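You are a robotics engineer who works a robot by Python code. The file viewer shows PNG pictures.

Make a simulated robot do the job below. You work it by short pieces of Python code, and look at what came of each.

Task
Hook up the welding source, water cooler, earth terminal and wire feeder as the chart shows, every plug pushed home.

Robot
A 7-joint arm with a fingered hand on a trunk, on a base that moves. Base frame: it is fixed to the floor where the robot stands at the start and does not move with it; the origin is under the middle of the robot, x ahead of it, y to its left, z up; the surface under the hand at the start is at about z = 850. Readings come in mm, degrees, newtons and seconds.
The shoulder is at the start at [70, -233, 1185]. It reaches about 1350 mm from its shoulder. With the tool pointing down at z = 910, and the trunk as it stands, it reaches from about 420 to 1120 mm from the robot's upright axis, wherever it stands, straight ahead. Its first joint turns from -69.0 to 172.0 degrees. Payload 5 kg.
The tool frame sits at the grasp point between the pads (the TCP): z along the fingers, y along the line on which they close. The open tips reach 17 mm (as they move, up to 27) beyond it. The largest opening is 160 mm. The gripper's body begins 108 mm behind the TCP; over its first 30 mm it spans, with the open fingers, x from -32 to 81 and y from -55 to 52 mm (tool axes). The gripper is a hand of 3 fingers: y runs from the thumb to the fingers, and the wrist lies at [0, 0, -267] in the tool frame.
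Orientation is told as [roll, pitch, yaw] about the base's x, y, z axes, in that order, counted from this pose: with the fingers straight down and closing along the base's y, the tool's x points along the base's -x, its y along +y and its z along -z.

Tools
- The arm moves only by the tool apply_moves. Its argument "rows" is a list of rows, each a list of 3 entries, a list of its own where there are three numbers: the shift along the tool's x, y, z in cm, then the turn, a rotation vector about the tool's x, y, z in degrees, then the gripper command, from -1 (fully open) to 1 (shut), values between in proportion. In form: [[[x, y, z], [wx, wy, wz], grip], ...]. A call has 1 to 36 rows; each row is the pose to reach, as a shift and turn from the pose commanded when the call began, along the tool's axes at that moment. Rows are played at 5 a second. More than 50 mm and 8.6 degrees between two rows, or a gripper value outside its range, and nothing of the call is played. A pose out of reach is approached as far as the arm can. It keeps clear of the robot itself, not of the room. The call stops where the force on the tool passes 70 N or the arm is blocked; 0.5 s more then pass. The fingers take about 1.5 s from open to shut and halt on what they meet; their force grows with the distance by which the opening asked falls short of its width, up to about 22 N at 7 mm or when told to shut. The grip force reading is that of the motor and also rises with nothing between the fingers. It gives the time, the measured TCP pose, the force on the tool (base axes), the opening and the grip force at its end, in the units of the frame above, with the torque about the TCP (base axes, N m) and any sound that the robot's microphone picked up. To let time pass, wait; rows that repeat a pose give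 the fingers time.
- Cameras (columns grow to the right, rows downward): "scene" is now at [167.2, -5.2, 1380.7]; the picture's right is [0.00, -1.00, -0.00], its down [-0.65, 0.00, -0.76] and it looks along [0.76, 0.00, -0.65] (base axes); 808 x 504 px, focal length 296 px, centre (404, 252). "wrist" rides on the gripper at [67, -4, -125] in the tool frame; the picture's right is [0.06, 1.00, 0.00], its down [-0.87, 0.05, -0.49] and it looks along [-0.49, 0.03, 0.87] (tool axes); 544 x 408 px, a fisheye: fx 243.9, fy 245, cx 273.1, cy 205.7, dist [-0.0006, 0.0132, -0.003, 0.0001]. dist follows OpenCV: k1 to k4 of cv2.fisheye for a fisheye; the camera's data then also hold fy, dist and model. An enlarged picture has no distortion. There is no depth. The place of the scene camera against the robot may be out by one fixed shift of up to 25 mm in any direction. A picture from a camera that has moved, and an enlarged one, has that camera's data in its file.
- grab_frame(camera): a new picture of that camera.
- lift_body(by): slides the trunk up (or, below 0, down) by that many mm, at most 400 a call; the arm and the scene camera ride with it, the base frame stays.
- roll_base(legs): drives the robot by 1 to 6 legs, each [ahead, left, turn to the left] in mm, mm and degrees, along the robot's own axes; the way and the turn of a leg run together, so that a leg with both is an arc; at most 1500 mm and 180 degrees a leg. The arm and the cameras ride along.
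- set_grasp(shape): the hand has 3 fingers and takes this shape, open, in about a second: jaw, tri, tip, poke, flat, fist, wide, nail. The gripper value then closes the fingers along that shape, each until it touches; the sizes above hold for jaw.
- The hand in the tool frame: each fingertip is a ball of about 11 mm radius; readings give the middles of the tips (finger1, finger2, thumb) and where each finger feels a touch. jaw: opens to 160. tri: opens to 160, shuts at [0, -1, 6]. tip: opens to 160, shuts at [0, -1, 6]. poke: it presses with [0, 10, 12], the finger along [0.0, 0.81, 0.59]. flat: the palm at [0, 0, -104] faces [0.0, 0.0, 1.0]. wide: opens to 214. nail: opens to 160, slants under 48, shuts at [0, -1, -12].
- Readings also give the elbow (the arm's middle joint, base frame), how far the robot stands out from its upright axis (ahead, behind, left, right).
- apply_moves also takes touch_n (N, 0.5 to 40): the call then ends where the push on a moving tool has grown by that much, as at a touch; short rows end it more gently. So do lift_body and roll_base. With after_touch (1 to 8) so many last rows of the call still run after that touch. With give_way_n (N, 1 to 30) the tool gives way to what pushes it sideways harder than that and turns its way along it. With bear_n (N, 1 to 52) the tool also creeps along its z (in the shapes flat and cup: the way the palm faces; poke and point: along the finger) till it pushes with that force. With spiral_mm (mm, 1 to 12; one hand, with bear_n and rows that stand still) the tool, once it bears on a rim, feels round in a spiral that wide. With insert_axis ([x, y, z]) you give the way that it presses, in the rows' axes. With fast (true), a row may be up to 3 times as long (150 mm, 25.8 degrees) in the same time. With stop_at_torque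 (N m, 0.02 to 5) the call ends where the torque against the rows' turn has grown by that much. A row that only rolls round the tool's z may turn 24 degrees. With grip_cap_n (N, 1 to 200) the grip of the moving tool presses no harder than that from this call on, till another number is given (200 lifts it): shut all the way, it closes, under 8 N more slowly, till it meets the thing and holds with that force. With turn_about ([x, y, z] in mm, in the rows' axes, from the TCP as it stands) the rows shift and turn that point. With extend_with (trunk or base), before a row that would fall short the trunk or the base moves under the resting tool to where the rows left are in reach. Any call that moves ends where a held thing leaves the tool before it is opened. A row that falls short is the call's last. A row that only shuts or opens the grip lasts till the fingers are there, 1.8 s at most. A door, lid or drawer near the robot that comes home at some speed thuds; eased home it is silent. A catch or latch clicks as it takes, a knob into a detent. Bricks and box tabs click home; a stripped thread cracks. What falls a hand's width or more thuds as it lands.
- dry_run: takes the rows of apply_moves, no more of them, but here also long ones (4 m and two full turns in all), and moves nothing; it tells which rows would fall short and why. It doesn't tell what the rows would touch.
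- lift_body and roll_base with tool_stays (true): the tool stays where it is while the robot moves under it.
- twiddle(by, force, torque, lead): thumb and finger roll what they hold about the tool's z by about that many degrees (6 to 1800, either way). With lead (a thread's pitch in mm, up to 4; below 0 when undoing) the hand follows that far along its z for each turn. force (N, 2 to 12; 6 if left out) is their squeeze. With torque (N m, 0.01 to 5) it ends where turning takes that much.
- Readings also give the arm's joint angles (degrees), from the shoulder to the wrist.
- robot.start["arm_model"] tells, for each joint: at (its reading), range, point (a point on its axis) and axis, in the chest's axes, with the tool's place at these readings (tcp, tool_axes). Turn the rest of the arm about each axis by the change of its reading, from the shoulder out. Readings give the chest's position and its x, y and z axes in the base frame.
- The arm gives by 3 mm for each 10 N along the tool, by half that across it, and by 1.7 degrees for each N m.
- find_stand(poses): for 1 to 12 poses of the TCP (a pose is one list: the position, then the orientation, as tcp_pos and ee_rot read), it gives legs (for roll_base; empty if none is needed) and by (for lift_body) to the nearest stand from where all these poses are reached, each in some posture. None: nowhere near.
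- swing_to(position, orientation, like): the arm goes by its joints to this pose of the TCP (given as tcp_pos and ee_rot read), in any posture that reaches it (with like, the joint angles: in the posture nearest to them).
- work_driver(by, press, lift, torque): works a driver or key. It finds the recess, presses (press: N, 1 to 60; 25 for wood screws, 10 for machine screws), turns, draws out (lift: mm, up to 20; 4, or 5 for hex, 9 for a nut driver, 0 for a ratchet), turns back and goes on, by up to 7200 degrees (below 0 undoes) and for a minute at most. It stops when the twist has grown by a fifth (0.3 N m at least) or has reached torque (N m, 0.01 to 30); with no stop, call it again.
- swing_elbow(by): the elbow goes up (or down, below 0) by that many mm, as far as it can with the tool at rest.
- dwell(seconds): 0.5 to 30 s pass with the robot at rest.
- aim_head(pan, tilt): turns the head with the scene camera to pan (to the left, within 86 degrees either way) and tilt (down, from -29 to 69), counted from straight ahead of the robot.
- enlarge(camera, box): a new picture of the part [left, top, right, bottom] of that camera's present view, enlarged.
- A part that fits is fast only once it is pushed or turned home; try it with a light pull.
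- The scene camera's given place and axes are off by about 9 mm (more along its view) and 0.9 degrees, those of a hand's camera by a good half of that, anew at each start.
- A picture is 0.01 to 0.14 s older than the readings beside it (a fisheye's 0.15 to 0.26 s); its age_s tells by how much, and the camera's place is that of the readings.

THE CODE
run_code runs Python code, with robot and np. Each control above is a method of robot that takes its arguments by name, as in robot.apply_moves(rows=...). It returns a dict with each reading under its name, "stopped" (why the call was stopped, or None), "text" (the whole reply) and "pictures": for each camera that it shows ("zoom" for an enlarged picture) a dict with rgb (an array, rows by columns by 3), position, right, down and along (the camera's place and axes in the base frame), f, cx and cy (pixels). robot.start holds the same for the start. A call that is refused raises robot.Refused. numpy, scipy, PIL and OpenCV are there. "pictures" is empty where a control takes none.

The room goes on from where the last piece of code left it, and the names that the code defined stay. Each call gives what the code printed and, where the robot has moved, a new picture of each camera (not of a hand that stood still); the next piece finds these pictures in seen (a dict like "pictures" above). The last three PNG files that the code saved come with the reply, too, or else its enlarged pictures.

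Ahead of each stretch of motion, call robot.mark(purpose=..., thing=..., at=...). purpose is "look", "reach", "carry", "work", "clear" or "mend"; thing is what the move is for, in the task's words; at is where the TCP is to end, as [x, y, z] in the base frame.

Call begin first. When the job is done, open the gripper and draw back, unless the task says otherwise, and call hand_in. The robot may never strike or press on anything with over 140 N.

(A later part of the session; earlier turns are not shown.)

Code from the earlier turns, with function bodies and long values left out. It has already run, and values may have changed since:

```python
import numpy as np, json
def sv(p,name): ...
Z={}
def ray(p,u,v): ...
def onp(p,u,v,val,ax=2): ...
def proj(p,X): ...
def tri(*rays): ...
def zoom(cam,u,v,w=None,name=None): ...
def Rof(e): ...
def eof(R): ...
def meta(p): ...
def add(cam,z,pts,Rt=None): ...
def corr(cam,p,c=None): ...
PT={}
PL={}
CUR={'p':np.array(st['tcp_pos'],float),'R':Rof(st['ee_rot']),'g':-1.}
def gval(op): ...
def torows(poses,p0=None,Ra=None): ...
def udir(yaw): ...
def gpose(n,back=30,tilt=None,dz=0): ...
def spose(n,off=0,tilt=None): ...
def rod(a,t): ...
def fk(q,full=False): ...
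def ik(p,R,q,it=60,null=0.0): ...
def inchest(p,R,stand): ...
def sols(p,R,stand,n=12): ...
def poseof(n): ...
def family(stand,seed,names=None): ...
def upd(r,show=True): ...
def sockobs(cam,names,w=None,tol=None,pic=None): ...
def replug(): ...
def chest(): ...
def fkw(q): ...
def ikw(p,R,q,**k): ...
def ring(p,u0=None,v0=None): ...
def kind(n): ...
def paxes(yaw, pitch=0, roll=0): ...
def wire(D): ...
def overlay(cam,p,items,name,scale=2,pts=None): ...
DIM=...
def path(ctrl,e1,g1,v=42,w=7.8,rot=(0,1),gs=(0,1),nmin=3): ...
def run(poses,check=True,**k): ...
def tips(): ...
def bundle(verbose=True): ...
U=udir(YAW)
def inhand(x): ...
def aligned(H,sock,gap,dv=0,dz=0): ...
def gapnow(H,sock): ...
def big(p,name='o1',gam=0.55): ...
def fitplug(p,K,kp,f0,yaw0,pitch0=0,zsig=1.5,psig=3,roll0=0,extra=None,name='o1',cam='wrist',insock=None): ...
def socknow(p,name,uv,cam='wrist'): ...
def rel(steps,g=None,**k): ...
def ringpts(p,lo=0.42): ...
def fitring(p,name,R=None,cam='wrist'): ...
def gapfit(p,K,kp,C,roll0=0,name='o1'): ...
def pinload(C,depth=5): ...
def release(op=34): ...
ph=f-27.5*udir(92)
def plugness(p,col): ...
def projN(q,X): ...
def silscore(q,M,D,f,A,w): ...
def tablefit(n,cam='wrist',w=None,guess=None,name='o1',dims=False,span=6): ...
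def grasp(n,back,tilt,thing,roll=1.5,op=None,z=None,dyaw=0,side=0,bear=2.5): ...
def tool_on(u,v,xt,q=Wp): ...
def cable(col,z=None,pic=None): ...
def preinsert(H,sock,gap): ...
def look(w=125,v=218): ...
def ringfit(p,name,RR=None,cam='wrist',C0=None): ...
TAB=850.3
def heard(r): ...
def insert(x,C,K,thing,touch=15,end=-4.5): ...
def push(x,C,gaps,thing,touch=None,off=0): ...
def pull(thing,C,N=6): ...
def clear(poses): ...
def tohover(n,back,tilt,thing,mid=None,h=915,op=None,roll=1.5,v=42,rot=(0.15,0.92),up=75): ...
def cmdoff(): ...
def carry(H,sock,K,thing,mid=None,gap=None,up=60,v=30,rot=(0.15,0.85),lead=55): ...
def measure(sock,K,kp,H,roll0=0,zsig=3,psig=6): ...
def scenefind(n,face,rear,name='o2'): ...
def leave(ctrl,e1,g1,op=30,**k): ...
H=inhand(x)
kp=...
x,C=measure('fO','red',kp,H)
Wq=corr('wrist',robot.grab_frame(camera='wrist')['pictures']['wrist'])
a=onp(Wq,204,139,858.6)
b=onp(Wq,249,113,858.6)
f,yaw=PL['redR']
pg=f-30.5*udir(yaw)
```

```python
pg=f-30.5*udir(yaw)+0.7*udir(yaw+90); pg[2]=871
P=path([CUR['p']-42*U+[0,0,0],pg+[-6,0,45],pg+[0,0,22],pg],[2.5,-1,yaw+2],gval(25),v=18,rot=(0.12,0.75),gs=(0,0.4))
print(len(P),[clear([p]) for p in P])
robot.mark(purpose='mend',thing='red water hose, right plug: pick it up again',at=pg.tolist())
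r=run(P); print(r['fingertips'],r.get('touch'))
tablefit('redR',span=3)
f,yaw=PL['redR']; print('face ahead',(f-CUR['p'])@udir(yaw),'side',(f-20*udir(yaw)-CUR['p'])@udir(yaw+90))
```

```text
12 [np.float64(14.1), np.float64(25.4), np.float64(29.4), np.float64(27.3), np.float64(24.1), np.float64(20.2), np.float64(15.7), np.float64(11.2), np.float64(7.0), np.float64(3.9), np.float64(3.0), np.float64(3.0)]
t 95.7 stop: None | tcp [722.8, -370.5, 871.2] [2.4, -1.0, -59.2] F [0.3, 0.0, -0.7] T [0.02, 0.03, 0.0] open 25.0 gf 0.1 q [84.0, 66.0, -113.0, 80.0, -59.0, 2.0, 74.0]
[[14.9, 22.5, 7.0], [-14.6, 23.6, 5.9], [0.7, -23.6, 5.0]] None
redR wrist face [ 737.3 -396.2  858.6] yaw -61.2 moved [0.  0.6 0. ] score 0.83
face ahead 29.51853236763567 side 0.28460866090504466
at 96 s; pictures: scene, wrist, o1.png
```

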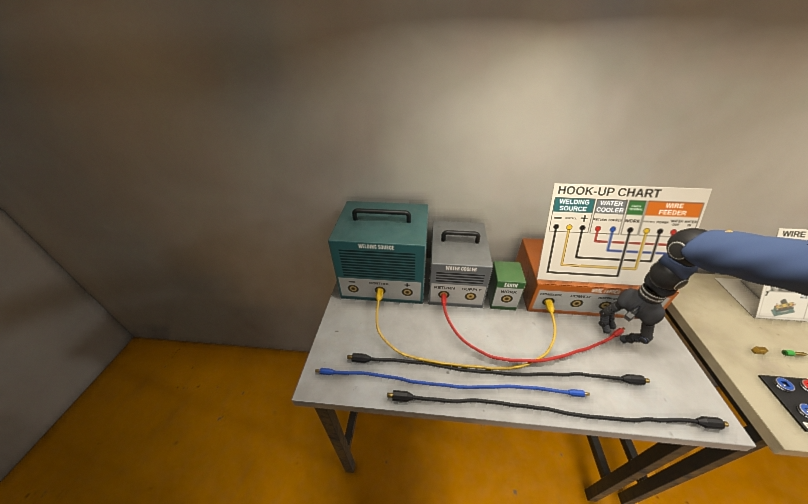

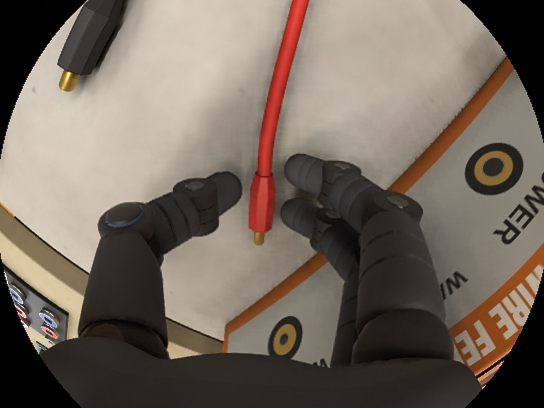

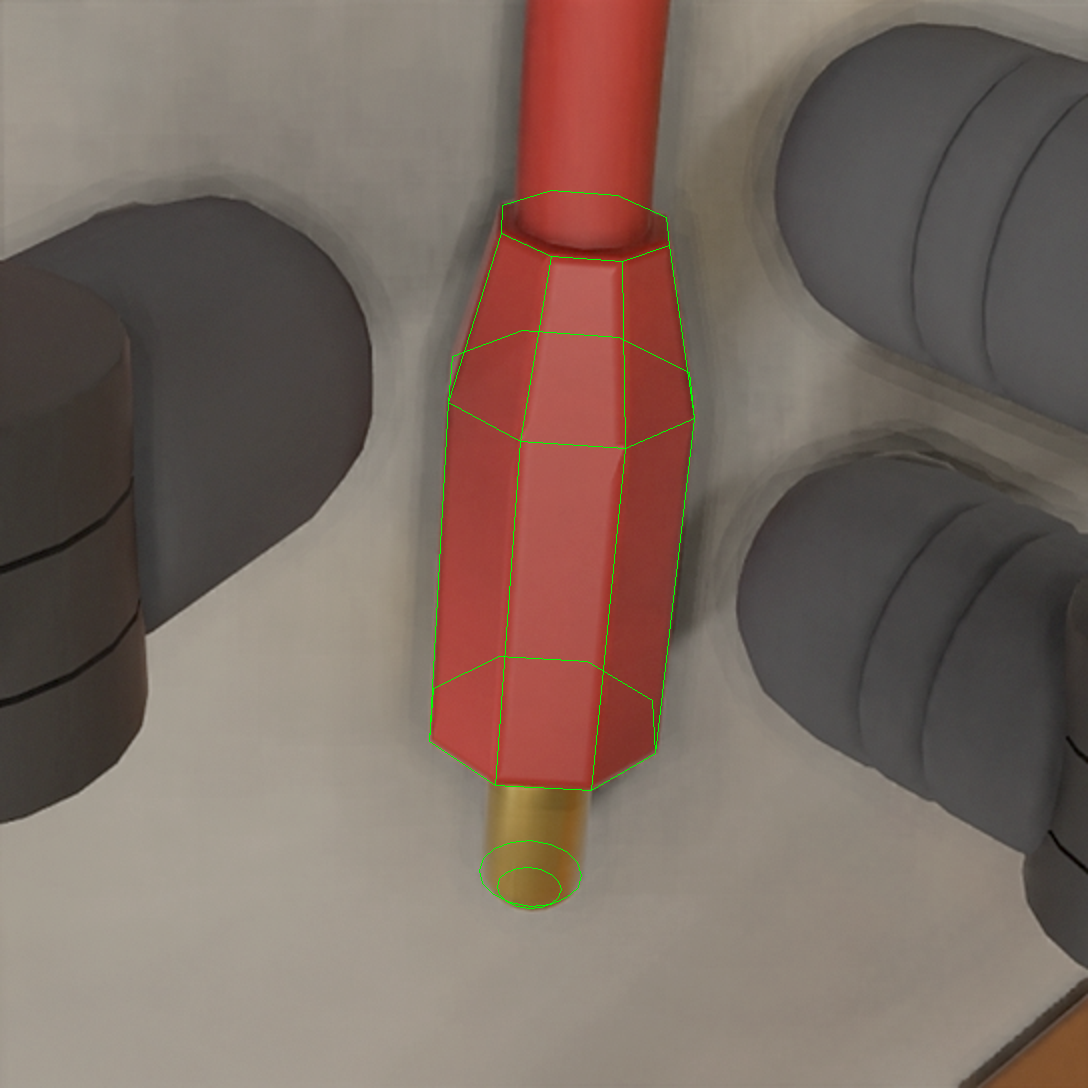

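```python
o=[0,0,0]
r=upd(robot.apply_moves(rows=[[o,o,CUR['g']]]*4+[[o,o,1.0]]*4,bear_n=5,grip_cap_n=10)); CUR['g']=1.0
print('  tips',r['fingertips'],'touch',r.get('touch'))
look(110,200)
```

```text
t 98.2 stop: None | tcp [722.6, -369.7, 870.6] [2.4, -0.8, -59.1] F [-0.3, 0.3, 4.5] T [-0.03, 0.06, -0.01] open 8.3 gf 10.0 q [84.0, 66.0, -113.0, 79.0, -59.0, 2.0, 74.0]
  tips [[15.4, 9.4, 6.5], [-15.0, 16.5, 6.3], [0.4, -18.2, 4.5]] touch [[8.3, 3.4, 9.0], [-16.6, 6.8, 8.2], [0.9, -13.2, 11.0]]
at 98 s; pictures: scene, wrist, o1.png
```

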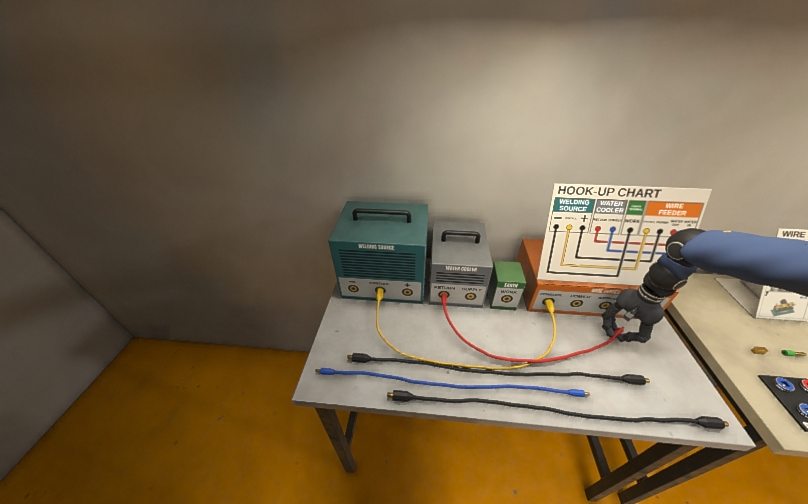

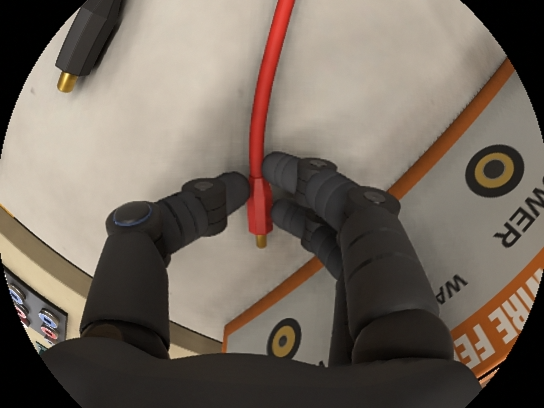

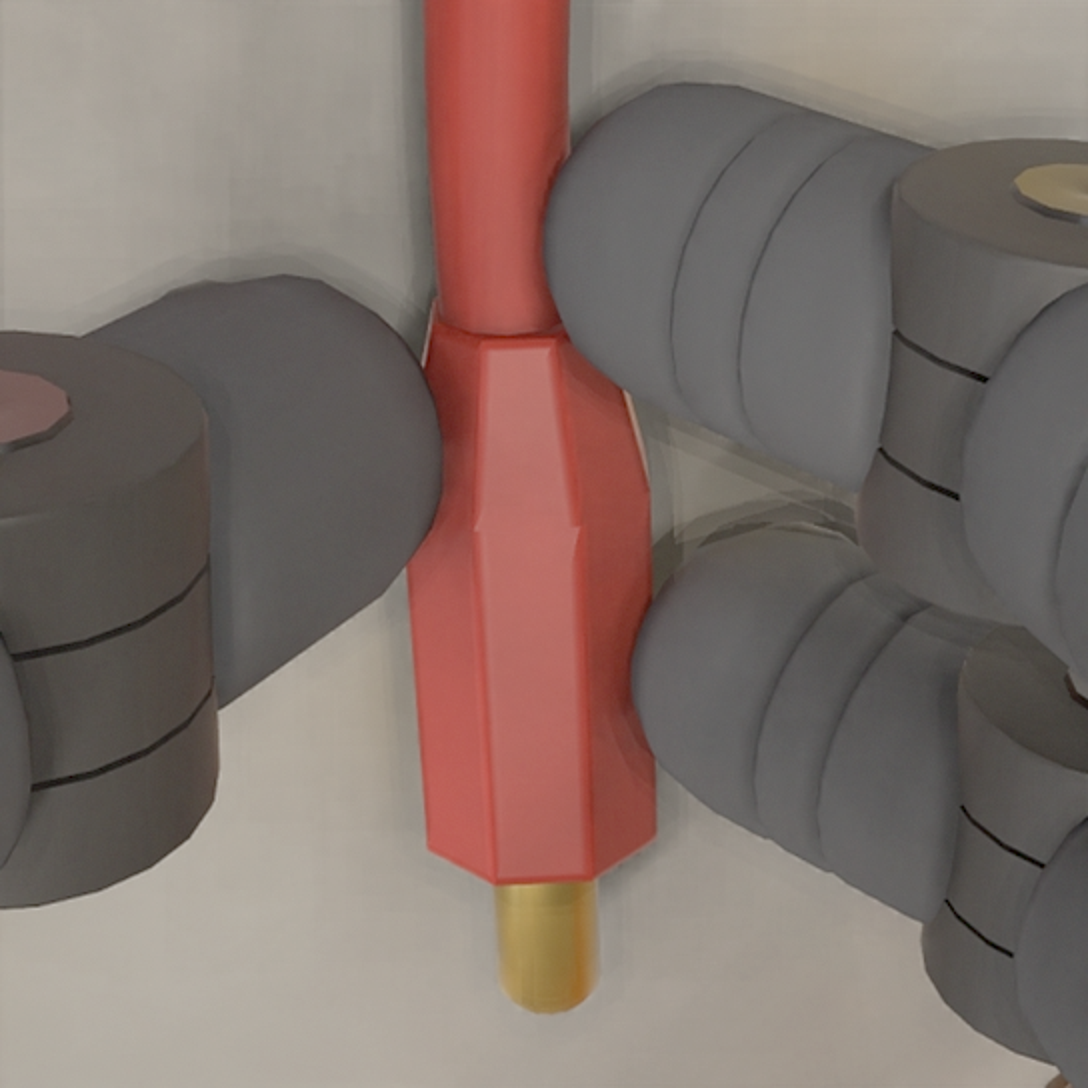

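```python
kp={(0,3):(428,849),(0,2):(496,883),(0,1):(591,881),(0,0):(657,837),(1,2):(476,528),(1,1):(579,527),(1,0):(650,490),(2,2):(483,339),(2,1):(555,339),'tip':(548,1013)}
f0=PL['redR'][0].copy()
x=fitplug(Z['w1'],'red',kp,f0,PL['redR'][1],zsig=50,psig=50,name=None); print(inhand(x)[0])
x=fitplug(Z['w1'],'red',kp,f0,PL['redR'][1],zsig=1,psig=1,name=None); H=inhand(x); print(H[0],H[1]*57.3)
pp,ee=preinsert(H,'fO',24); pp[2]+=1
P=path([CUR['p']+[-6,0,40],pp-40*U+[0,0,2],pp-20*U,pp],ee,1.0,v=22,rot=(0.1,0.8))
print(len(P),[float(clear([p])) for p in P])
robot.mark(purpose='carry',thing='red water hose, right plug to feeder WATER OUT',at=pp.tolist())
r=run(P); print(r['fingertips'],r.get('touch')); look()
```

```text
fit face [ 738.9 -396.6  858.6] yaw,pitch,roll [-54.9   2.5  -1.2] cost 0.9
[-31.3  -0.4  12.4]
fit face [ 738.5 -396.1  859.2] yaw,pitch,roll [-54.9   1.5  -1.3] cost 2.8
[-30.7  -0.4  11.8] [-57.1   4.2  -0.5]
10 [4.1, 7.3, 12.6, 18.7, 25.5, 32.7, 37.6, 35.6, 22.7, 17.9]
t 100.9 stop: stopped in row 10: the held thing left the tool; the commanded pose is now the measured one | tcp [739.0, -347.8, 921.3] [2.5, -0.9, -10.2] F [0.9, -0.1, -0.1] T [-0.02, 0.03, 0.02] open 1.5 gf 8.5 q [92.0, 65.0, -118.0, 81.0, -62.0, 6.0, 28.0]
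[[15.3, 2.9, 4.7], [-15.5, 10.7, 4.7], [0.1, -9.4, 3.3]] None
at 101 s; pictures: scene, wrist, o1.png
```

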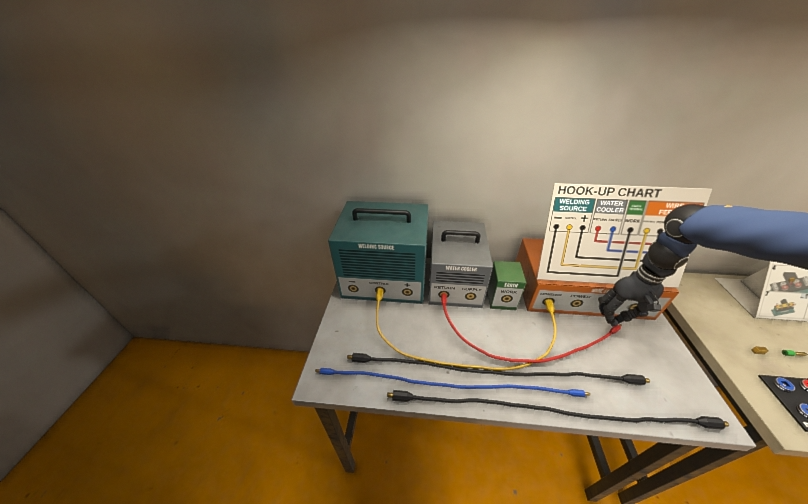

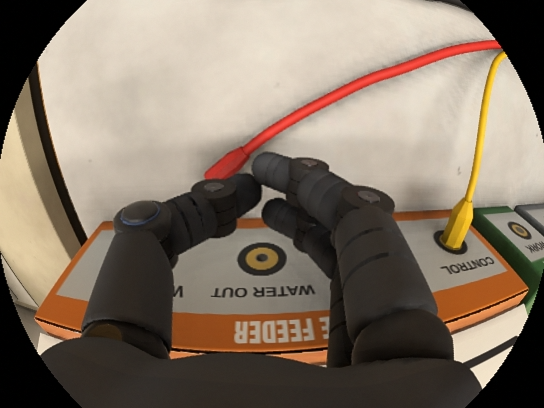

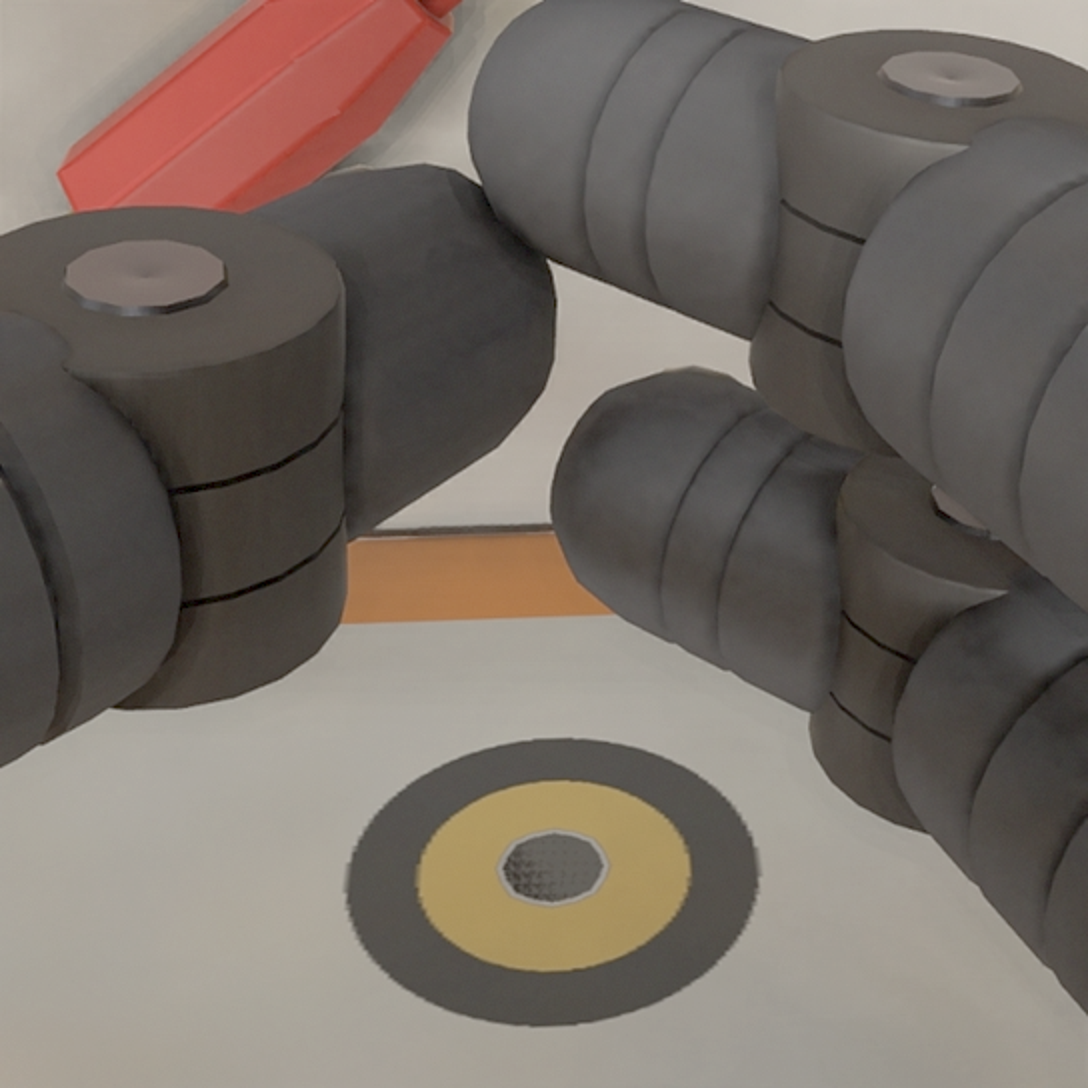

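```python
scenefind('redR',(617.5,328.5),(608.5,334),name='o2')
Wq=corr('wrist',robot.grab_frame(camera='wrist')['pictures']['wrist'])
print('hose',[onp(Wq,u,v,855).round().tolist() for u,v in [(250,148),(275,128),(300,110),(340,91),(390,72),(440,55)]])
print('room',[round((PT['fO']-onp(Wq,u,v,855))@U) for u,v in [(250,148),(275,128),(300,110),(340,91),(390,72),(440,55)]])
tablefit('redR',span=4)
f,yaw=PL['redR']; pg=f-28*udir(yaw); pg[2]=869
print('room',(PT['fO']-pg)@U,[clear([(pg,Rof([2.5,-1,a]),0)]) for a in (yaw,yaw+10,yaw+20,yaw+30)])
```

```text
redR scene face [ 750.  -395.   858.6] yaw -58.6 moved [ 6.3 -5.4  0. ] score 0.48
room to the fronts 59.012436011643985
hose [[727.0, -357.0, 855.0], [713.0, -334.0, 855.0], [701.0, -313.0, 855.0], [687.0, -279.0, 855.0], [671.0, -233.0, 855.0], [651.0, -178.0, 855.0]]
room [68, 85, 99, 116, 137, 162]
redR wrist face [ 749.8 -394.5  858.6] yaw -58.8 moved [-0.2  0.6  0. ] score 0.54
room 59.144090944461254 [np.float64(-9.1), np.float64(-5.5), np.float64(0.1), np.float64(7.5)]
at 101 s; pictures: o2.png, o1.png
```

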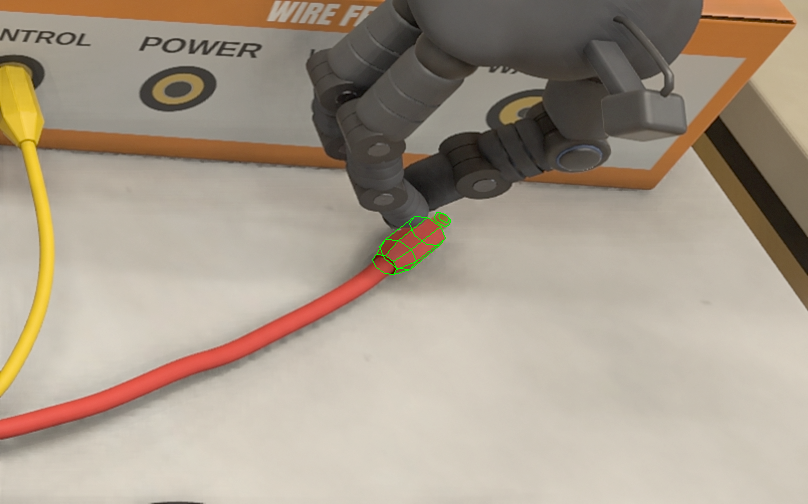

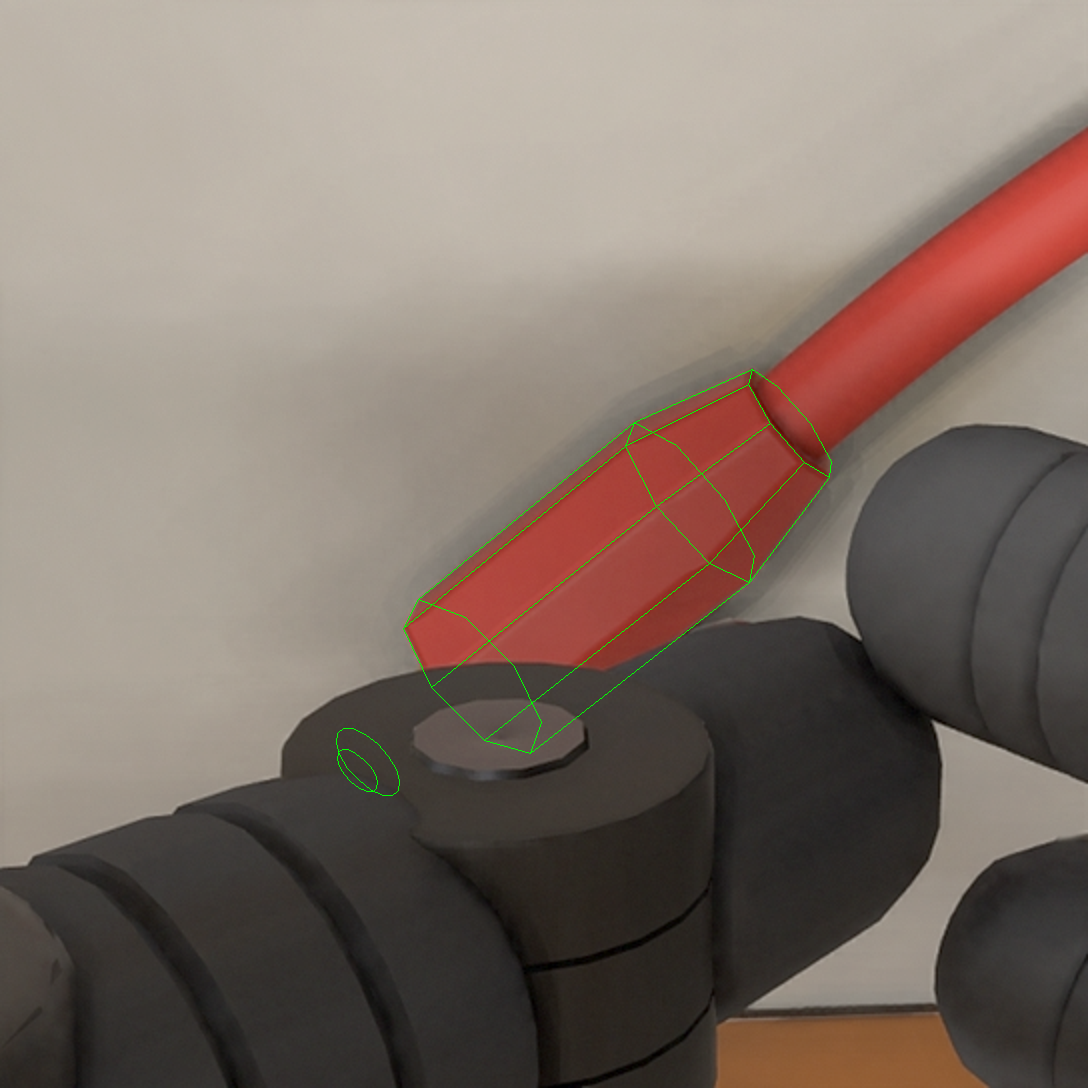

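```python
pa=np.array([752,-325,872.]); pb=np.array([668,-335,872.])
P=path([pa+[0,0,35],pa],[2.5,-1,-8],1.0,v=18); print([float(clear([p])) for p in P])
Rl=P[-1][1]
P+=[(pa+(pb-pa)*s,Rl,1.0) for s in (0.08,0.25,0.45,0.65,0.85,1.0)]+[(pb+[3,0,dz],Rl,1.0) for dz in (10,32,52,60)]
robot.mark(purpose='mend',thing='red water hose: sweep its plug away from the feeder',at=pb.tolist())
r=run(P)
```

```text
[19.7, 16.7, 13.6, 12.2, 12.2, 12.3]
t 104.8 stop: None | tcp [671.2, -334.0, 932.0] [2.5, -0.8, -7.9] F [0.1, -0.3, 0.0] T [-0.01, 0.0, 0.02] open 0.2 gf 10.0 q [93.0, 72.0, -117.0, 92.0, -64.0, 2.0, 28.0]
at 105 s; pictures: scene, wrist
```

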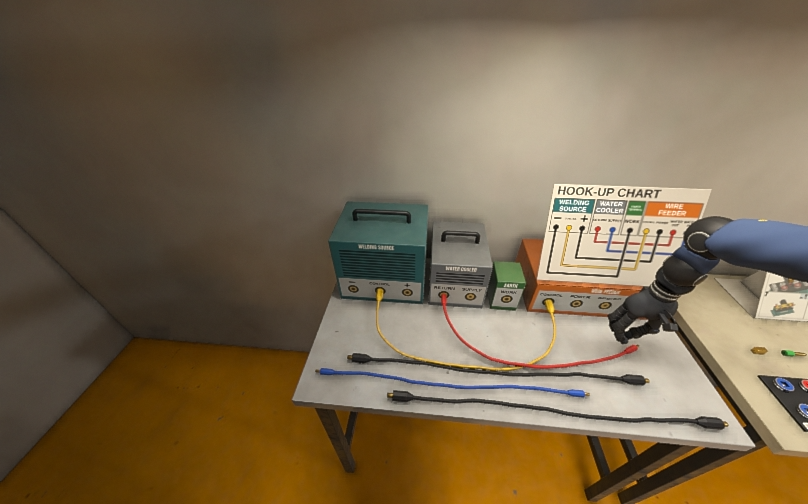

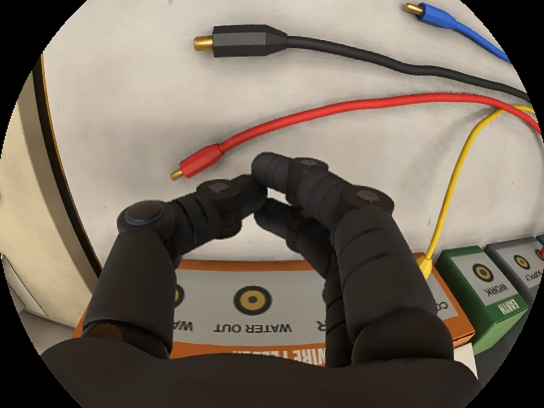

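```python
def wristfind(n,face,rear,**k):
    Wq=corr('wrist',robot.grab_frame(camera='wrist')['pictures']['wrist']); zz=TAB+DIM[kind(n)]['r']
    a=onp(Wq,*face,zz); b=onp(Wq,*rear,zz)
    return tablefit(n,guess=(a,np.degrees(np.arctan2(*(a-b)[[1,0]]))),span=8,**k)
wristfind('b1R',(214,42),(288,41),dims=True,name='o2',w=130)
wristfind('redR',(183,170),(222,148),name=None)
f,yaw=PL['redR']; ph=f-27*udir(yaw); ph[2]=900
robot.mark(purpose='mend',thing='red water hose, right plug: pick it up with the nails',at=ph.tolist())
r=upd(robot.set_grasp(shape='nail')); CUR['g']=-1.; print(r['fingertips'])
P=path([ph+[0,0,25],ph],[0,0,yaw],gval(28),v=18,gs=(0,0.55)); print(len(P),clear(P))
r=run(P); print(r['text'])
zoom('scene',635,335,134,'s1')
```

```text
Traceback (most recent call last):
  File "code69", line 5, in <module>
    wristfind('b1R',(214,42),(288,41),dims=True,name='o2',w=130)
    ~~~~~~~~~^^^^^^^^^^^^^^^^^^^^^^^^^^^^^^^^^^^^^^^^^^^^^^^^^^^
  File "code69", line 4, in wristfind
    return tablefit(n,guess=(a,np.degrees(np.arctan2(*(a-b)[[1,0]]))),span=8,**k)
  File "code41", line 25, in tablefit
    p=zoom(cam,u,v,w or (110 if cam=='wrist' else 134)); q=corr(cam,p); M=plugness(p,col); pxmm=q['f']/np.linalg.norm(f0-q['position'])
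  File "code4", line 6, in zoom
    r=robot.enlarge(camera=cam,box=[u-w/2,v-h/2,u+w/2,v+h/2]); p=r['pictures']['zoom']
Refused: -24.459408605281254 is not a number from 0 to 408
at 105 s; pictures: none, as the robot has not moved
```

```python
def zoom(cam,u,v,w=None,name=None):
    if cam=='scene': w=w or 134; h=w*504/808; Wd,Ht=808,504
    else: w=w or 90; h=w; Wd,Ht=544,408
    u=float(np.clip(u,w/2,Wd-w/2)); v=float(np.clip(v,h/2,Ht-h/2))
    p=robot.enlarge(camera=cam,box=[u-w/2,v-h/2,u+w/2,v+h/2])['pictures']['zoom']
    if name: sv(p,name+'.png'); Z[name]=p
    return p
wristfind('b1R',(214,42),(288,41),dims=True,name='o2',w=130)
wristfind('redR',(183,170),(222,148),name=None)
f,yaw=PL['redR']; ph=f-27*udir(yaw); ph[2]=900
robot.mark(purpose='mend',thing='red water hose, right plug: pick it up with the nails',at=ph.tolist())
r=upd(robot.set_grasp(shape='nail')); CUR['g']=-1.; print(r['fingertips'])
P=path([ph+[0,0,25],ph],[0,0,yaw],gval(28),v=18,gs=(0,0.55)); print(len(P),clear(P))
r=run(P); print(r['text'])
zoom('scene',635,335,134,'s1')
```

```text
dims 12.454442054866501 54.1776187491093
b1R wrist face [ 570.8 -360.4  862.3] yaw -95.3 moved [0.3 0.8 0. ] score 0.65
redR wrist face [ 676.1 -404.5  858.6] yaw -67.6 moved [0.2 1.9 0. ] score 0.74
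t 105.7 stop: None | tcp [671.1, -333.8, 932.0] [2.5, -0.7, -7.9] F [-0.6, 1.3, -0.4] T [0.0, -0.03, 0.0] open 159.9 gf 0.0 q [93.0, 72.0, -117.0, 92.0, -64.0, 2.0, 28.0]
[[15.1, 82.8, 9.5], [-15.5, 85.8, 7.7], [0.2, -86.2, 7.8]]
12 55.0
t 109.2 stop: None | tcp [666.0, -381.8, 901.5] [0.0, -0.2, -67.6] F [0.2, 1.2, -0.1] T [-0.01, 0.01, 0.01] open 28.6 gf 0.0 q [88.0, 72.0, -114.0, 86.0, -64.0, 0.0, 83.0]
clock: 109.2
tcp_pos: [666.0, -381.8, 901.5]
ee_rot: [0.0, -0.2, -67.6]
ft_force: [0.2, 1.2, -0.1]
wrist_torque: [-0.01, 0.01, 0.01]
opening: 28.6
gripper_force: 0.0
shape: nail
fingertips: [[15.0, 25.0, -10.8], [-16.0, 24.9, -12.5], [0.8, -25.5, -13.1]]
joint angles: [87.6, 71.7, -113.5, 86.4, -63.9, 0.3, 82.8]
elbow: [278.6, -434.2, 1451.9]
joints allow a turn about the tool's z of: [90.0, -260.0]
trunk travel left (down, up): [-869.0, 71.0]
robot x, y, heading: [-0.4, 318.7, 0.2]
stands out: [754.0, 280.0, 280.0, 845.0]
chest position: [5.7, 309.8, 1476.2]
chest axes: [[1.0, 0.0041, -0.0034], [-0.0041, 1.0, 0.0064], [0.0035, -0.0064, 1.0]]
head pan, tilt: [0.0, 40.2]
at 109 s; pictures: scene, wrist, o2.png, s1.png
```

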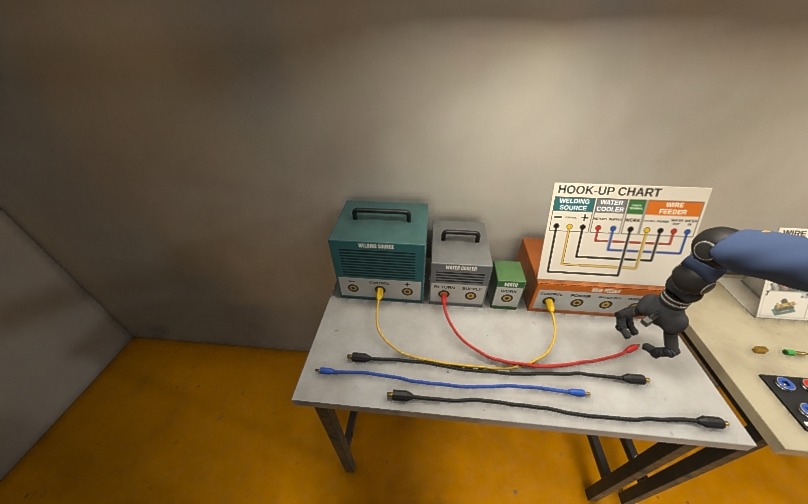

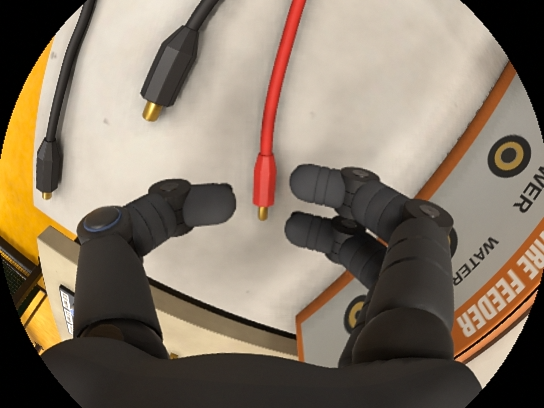

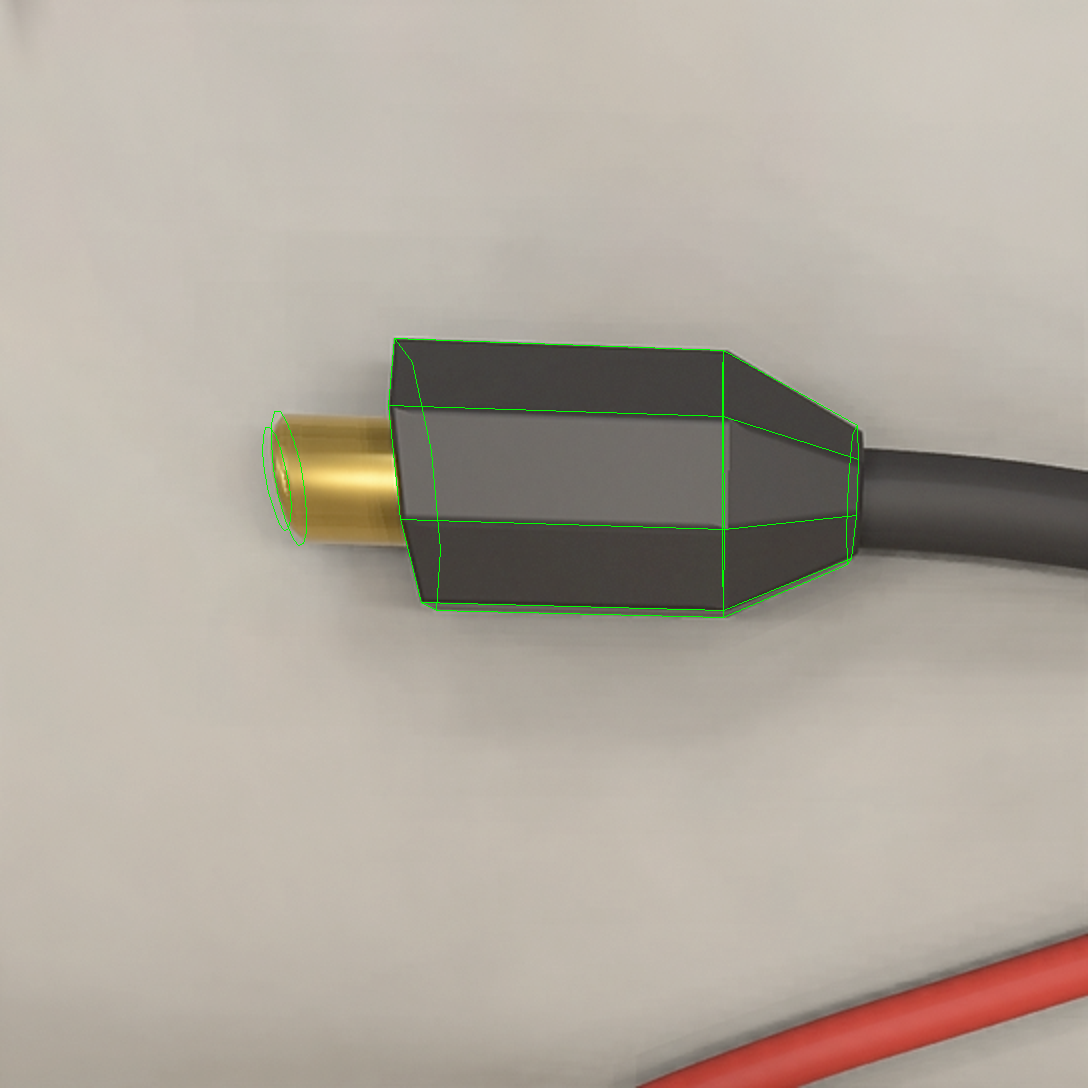

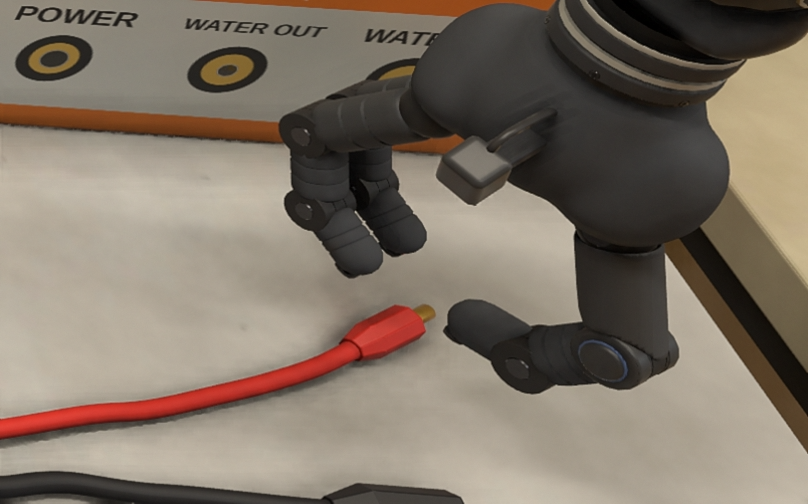

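```python
DIM['blk']=dict(r=12.5,L=55,Lp=38.5,rc=6,pin=16,rp=6.3)
tablefit('redR',span=3,name=None)
f,yaw=PL['redR']; pg=f-27*udir(yaw)+0.3*udir(yaw+90); pg[2]=857
P=path([pg],[0.5,0,yaw],gval(26),v=14)
P+=[(pg-[0,0,k],P[-1][1],P[-1][2]) for k in (2.5,4.5,6.5,8.5,10.5)]
r=run(P,touch_n=2.5); print(r['fingertips'],r.get('touch'),tips())
tablefit('redR',span=3,w=130)
f,yaw=PL['redR']; print('face ahead',(f-CUR['p'])@udir(yaw),'side',(f-20*udir(yaw)-CUR['p'])@udir(yaw+90))
zoom('scene',632,348,134,'s1')
```

```text
redR wrist face [ 675.2 -405.4  858.6] yaw -67.7 moved [-0.9 -0.9  0. ] score 0.84
t 112.8 stop: stopped in row 11: the force on the tool changed by as much as was asked; the commanded pose now lies on the row's line, as far along as the tool got | tcp [664.3, -379.4, 849.4] [0.5, -0.2, -67.5] F [-0.3, 0.0, -0.3] T [-0.01, -0.01, 0.0] open 26.1 gf 0.0 q [84.0, 70.0, -115.0, 84.0, -58.0, 0.0, 83.0]
[[15.2, 23.9, -11.4], [-15.4, 23.5, -12.2], [0.6, -24.7, -13.7]] None [[ 680.5 -356.2  861. ]
 [ 691.8 -384.6  861.9]
 [ 641.1 -388.3  862.9]]
redR wrist face [ 676.4 -404.5  858.6] yaw -68.0 moved [1.2 0.9 0. ] score 0.85
face ahead 27.763731797547806 side 1.8595531518664532
at 113 s; pictures: scene, wrist, o1.png, s1.png
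```

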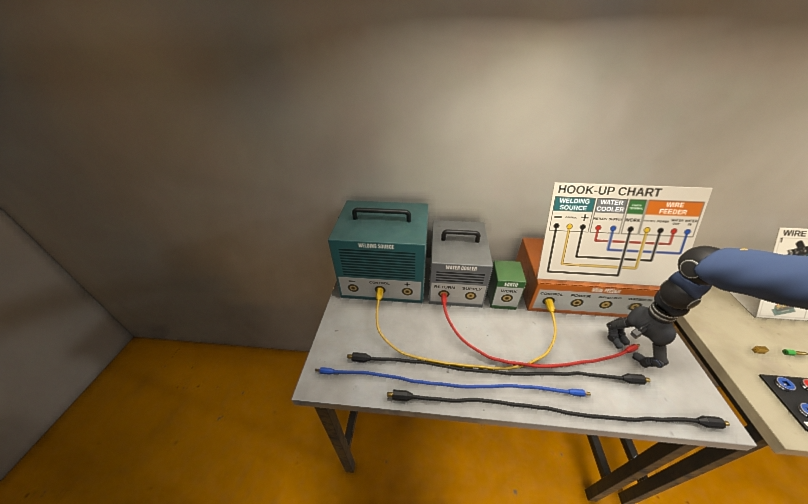

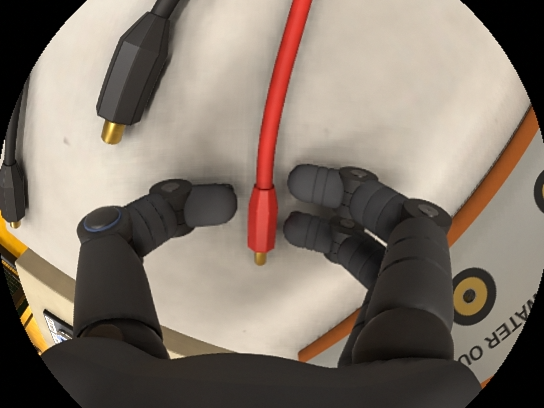

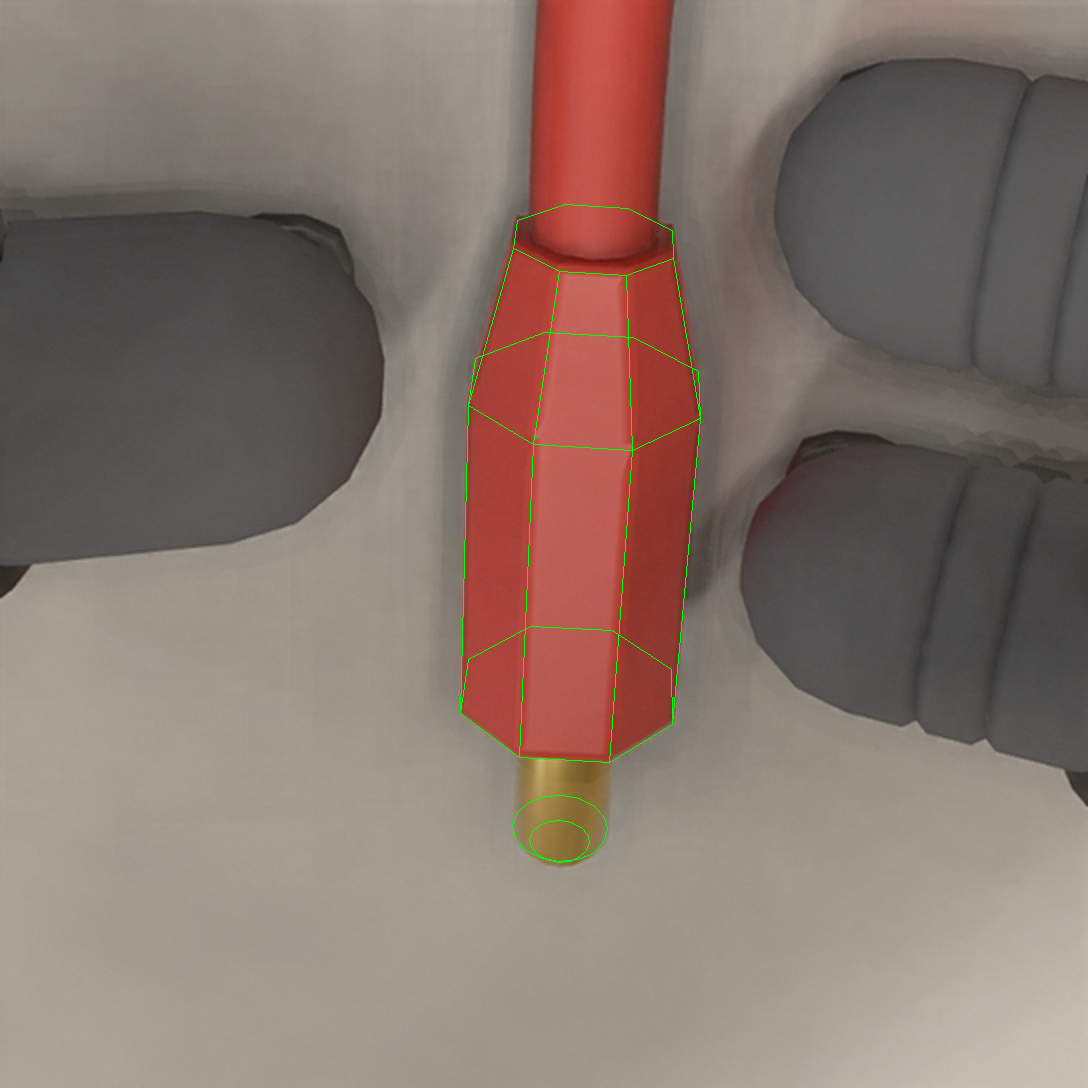

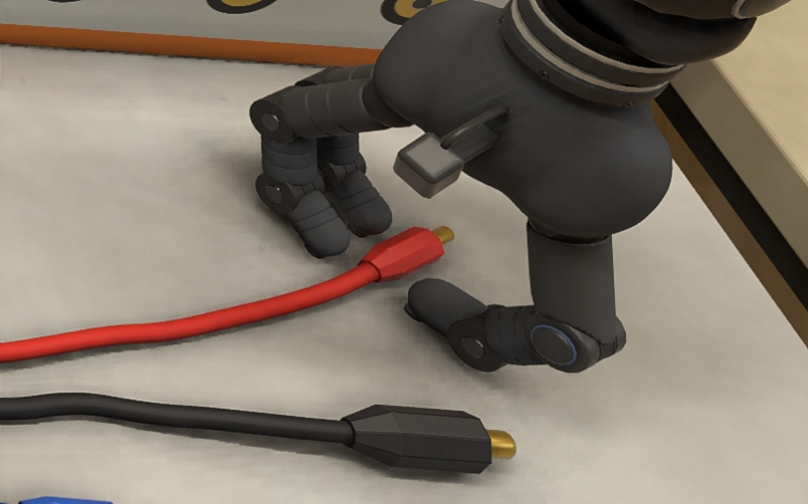

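```python
s=(CUR['R'].T@(1.8*udir(yaw+90)+1.0*udir(yaw))/10).tolist(); o=[0,0,0]
r=upd(robot.apply_moves(rows=[[s,o,CUR['g']]]*3+[[s,o,1.0]]*4,bear_n=3,grip_cap_n=200)); CUR['g']=1.0
print('  tips',r['fingertips'],'touch',r.get('touch'))
look(120,222)
```

```text
t 114.7 stop: None | tcp [669.0, -379.2, 847.2] [0.5, -0.2, -67.5] F [-0.7, 0.5, -0.4] T [-0.02, -0.03, -0.02] open 11.5 gf 21.7 q [84.0, 69.0, -115.0, 84.0, -58.0, 0.0, 83.0]
  tips [[15.0, 13.0, -12.8], [-14.5, 15.0, -12.1], [-0.5, -18.0, -15.4]] touch [[12.6, 5.5, -13.8], [-14.7, 7.0, -11.6], [-0.9, -8.4, -13.3]]
at 115 s; pictures: scene, wrist, o1.png
```

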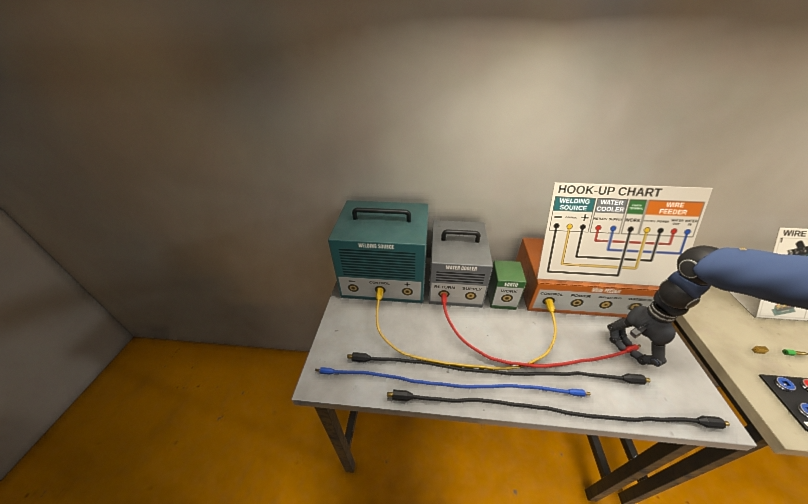

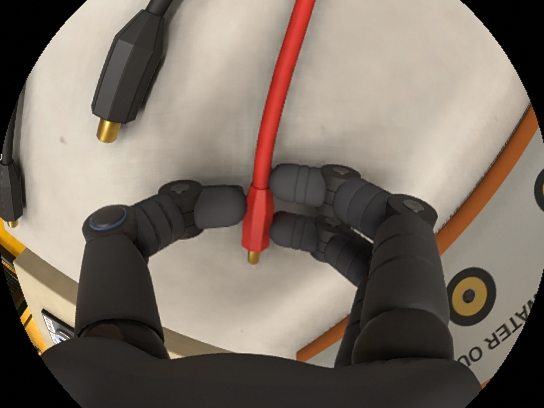

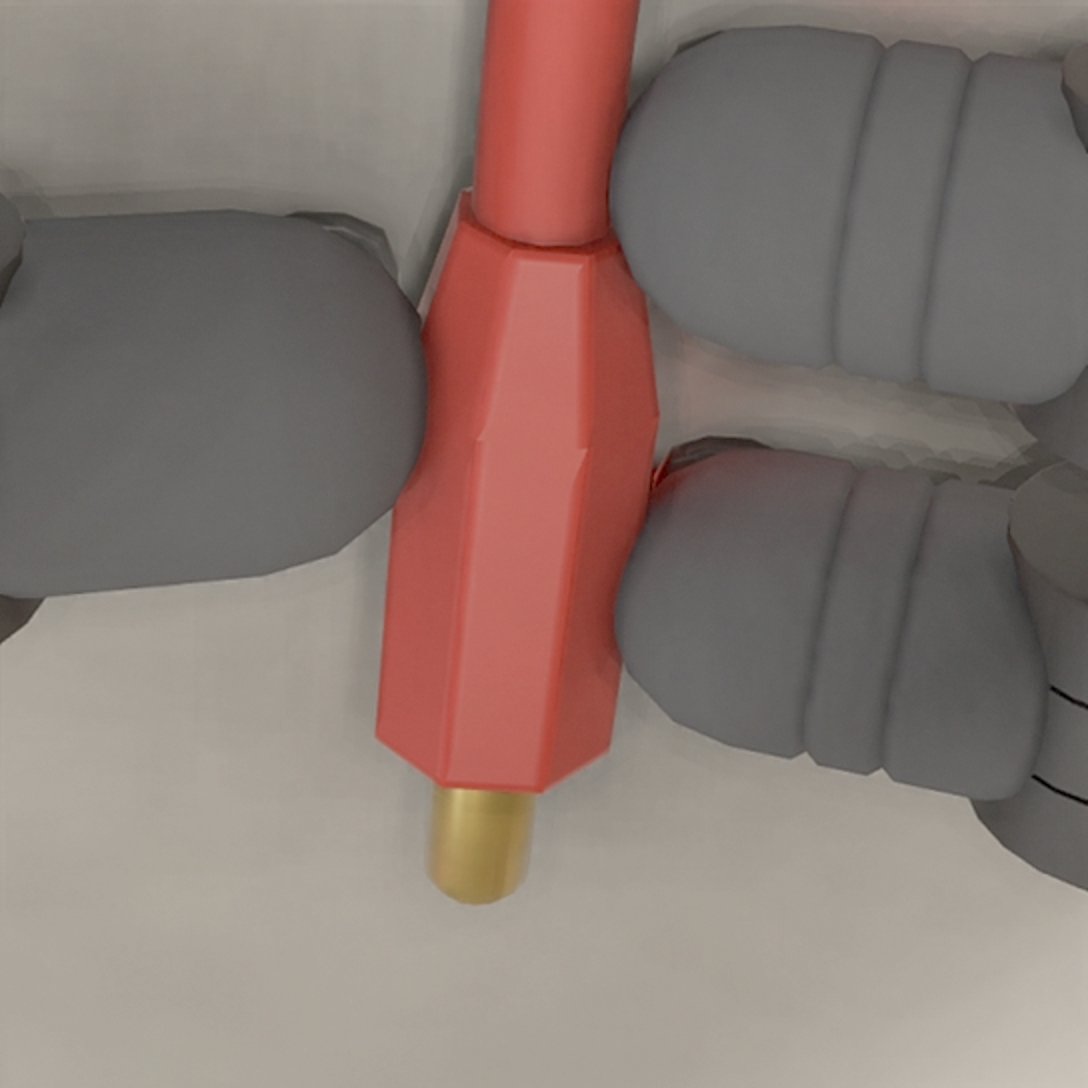

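```python
kp={(0,3):(376,737),(0,2):(444,788),(0,1):(543,792),(0,0):(610,750),(1,2):(479,438),(1,1):(588,449),(1,0):(659,414),(2,2):(514,250),(2,1):(589,254),'tip':(477,905)}
f0=PL['redR'][0].copy()
x=fitplug(Z['w1'],'red',kp,f0,PL['redR'][1],zsig=50,psig=50,name=None); print(inhand(x)[0])
x=fitplug(Z['w1'],'red',kp,f0,PL['redR'][1],zsig=1,psig=1.5,name=None); H=inhand(x); print(H[0],H[1]*57.3)
PT['fO']=np.array([797.0,-355.2,910.7])
LV=[218]
def look(w=125,v=None):
    p=zoom('wrist',262,v or LV[0],w); Z['w1']=p; big(p); return p
LV[0]=240
r=carry(H,'fO','red','red water hose, right plug to feeder WATER OUT',up=50,rot=(0.1,0.8),gap=24)
```

```text
fit face [ 674.7 -405.7  858.2] yaw,pitch,roll [-71.2   0.2  -3.2] cost 0.5
[-26.7  -4.8 -11. ]
fit face [ 674.7 -405.6  858.4] yaw,pitch,roll [-71.2   0.   -3.3] cost 0.5
[-26.6  -4.8 -11.2] [-57.2  -3.7   0.1]
12 clear 11.8 ee [ 0.5 -0.2 -2. ] path [[669, -379, 854], [673, -373, 877], [681, -365, 889], [692, -356, 897], [708, -349, 900], [740, -346, 900]]
t 117.6 stop: None | tcp [746.0, -347.8, 900.3] [0.8, 0.0, -2.3] F [0.7, 0.9, -0.9] T [-0.01, 0.0, -0.03] open 9.4 gf 15.3 q [92.0, 62.0, -121.0, 79.0, -61.0, 7.0, 21.0]
  tips [[15.0, 14.0, -11.2], [-15.0, 15.1, -11.4], [0.2, -18.3, -14.1]] touch [[10.9, 6.4, -12.5], [-14.4, 6.7, -11.9], [-0.7, -9.0, -13.0]] [] cmd-read [-0.4  0.4 -0.6]
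at 118 s; pictures: scene, wrist, o1.png
```

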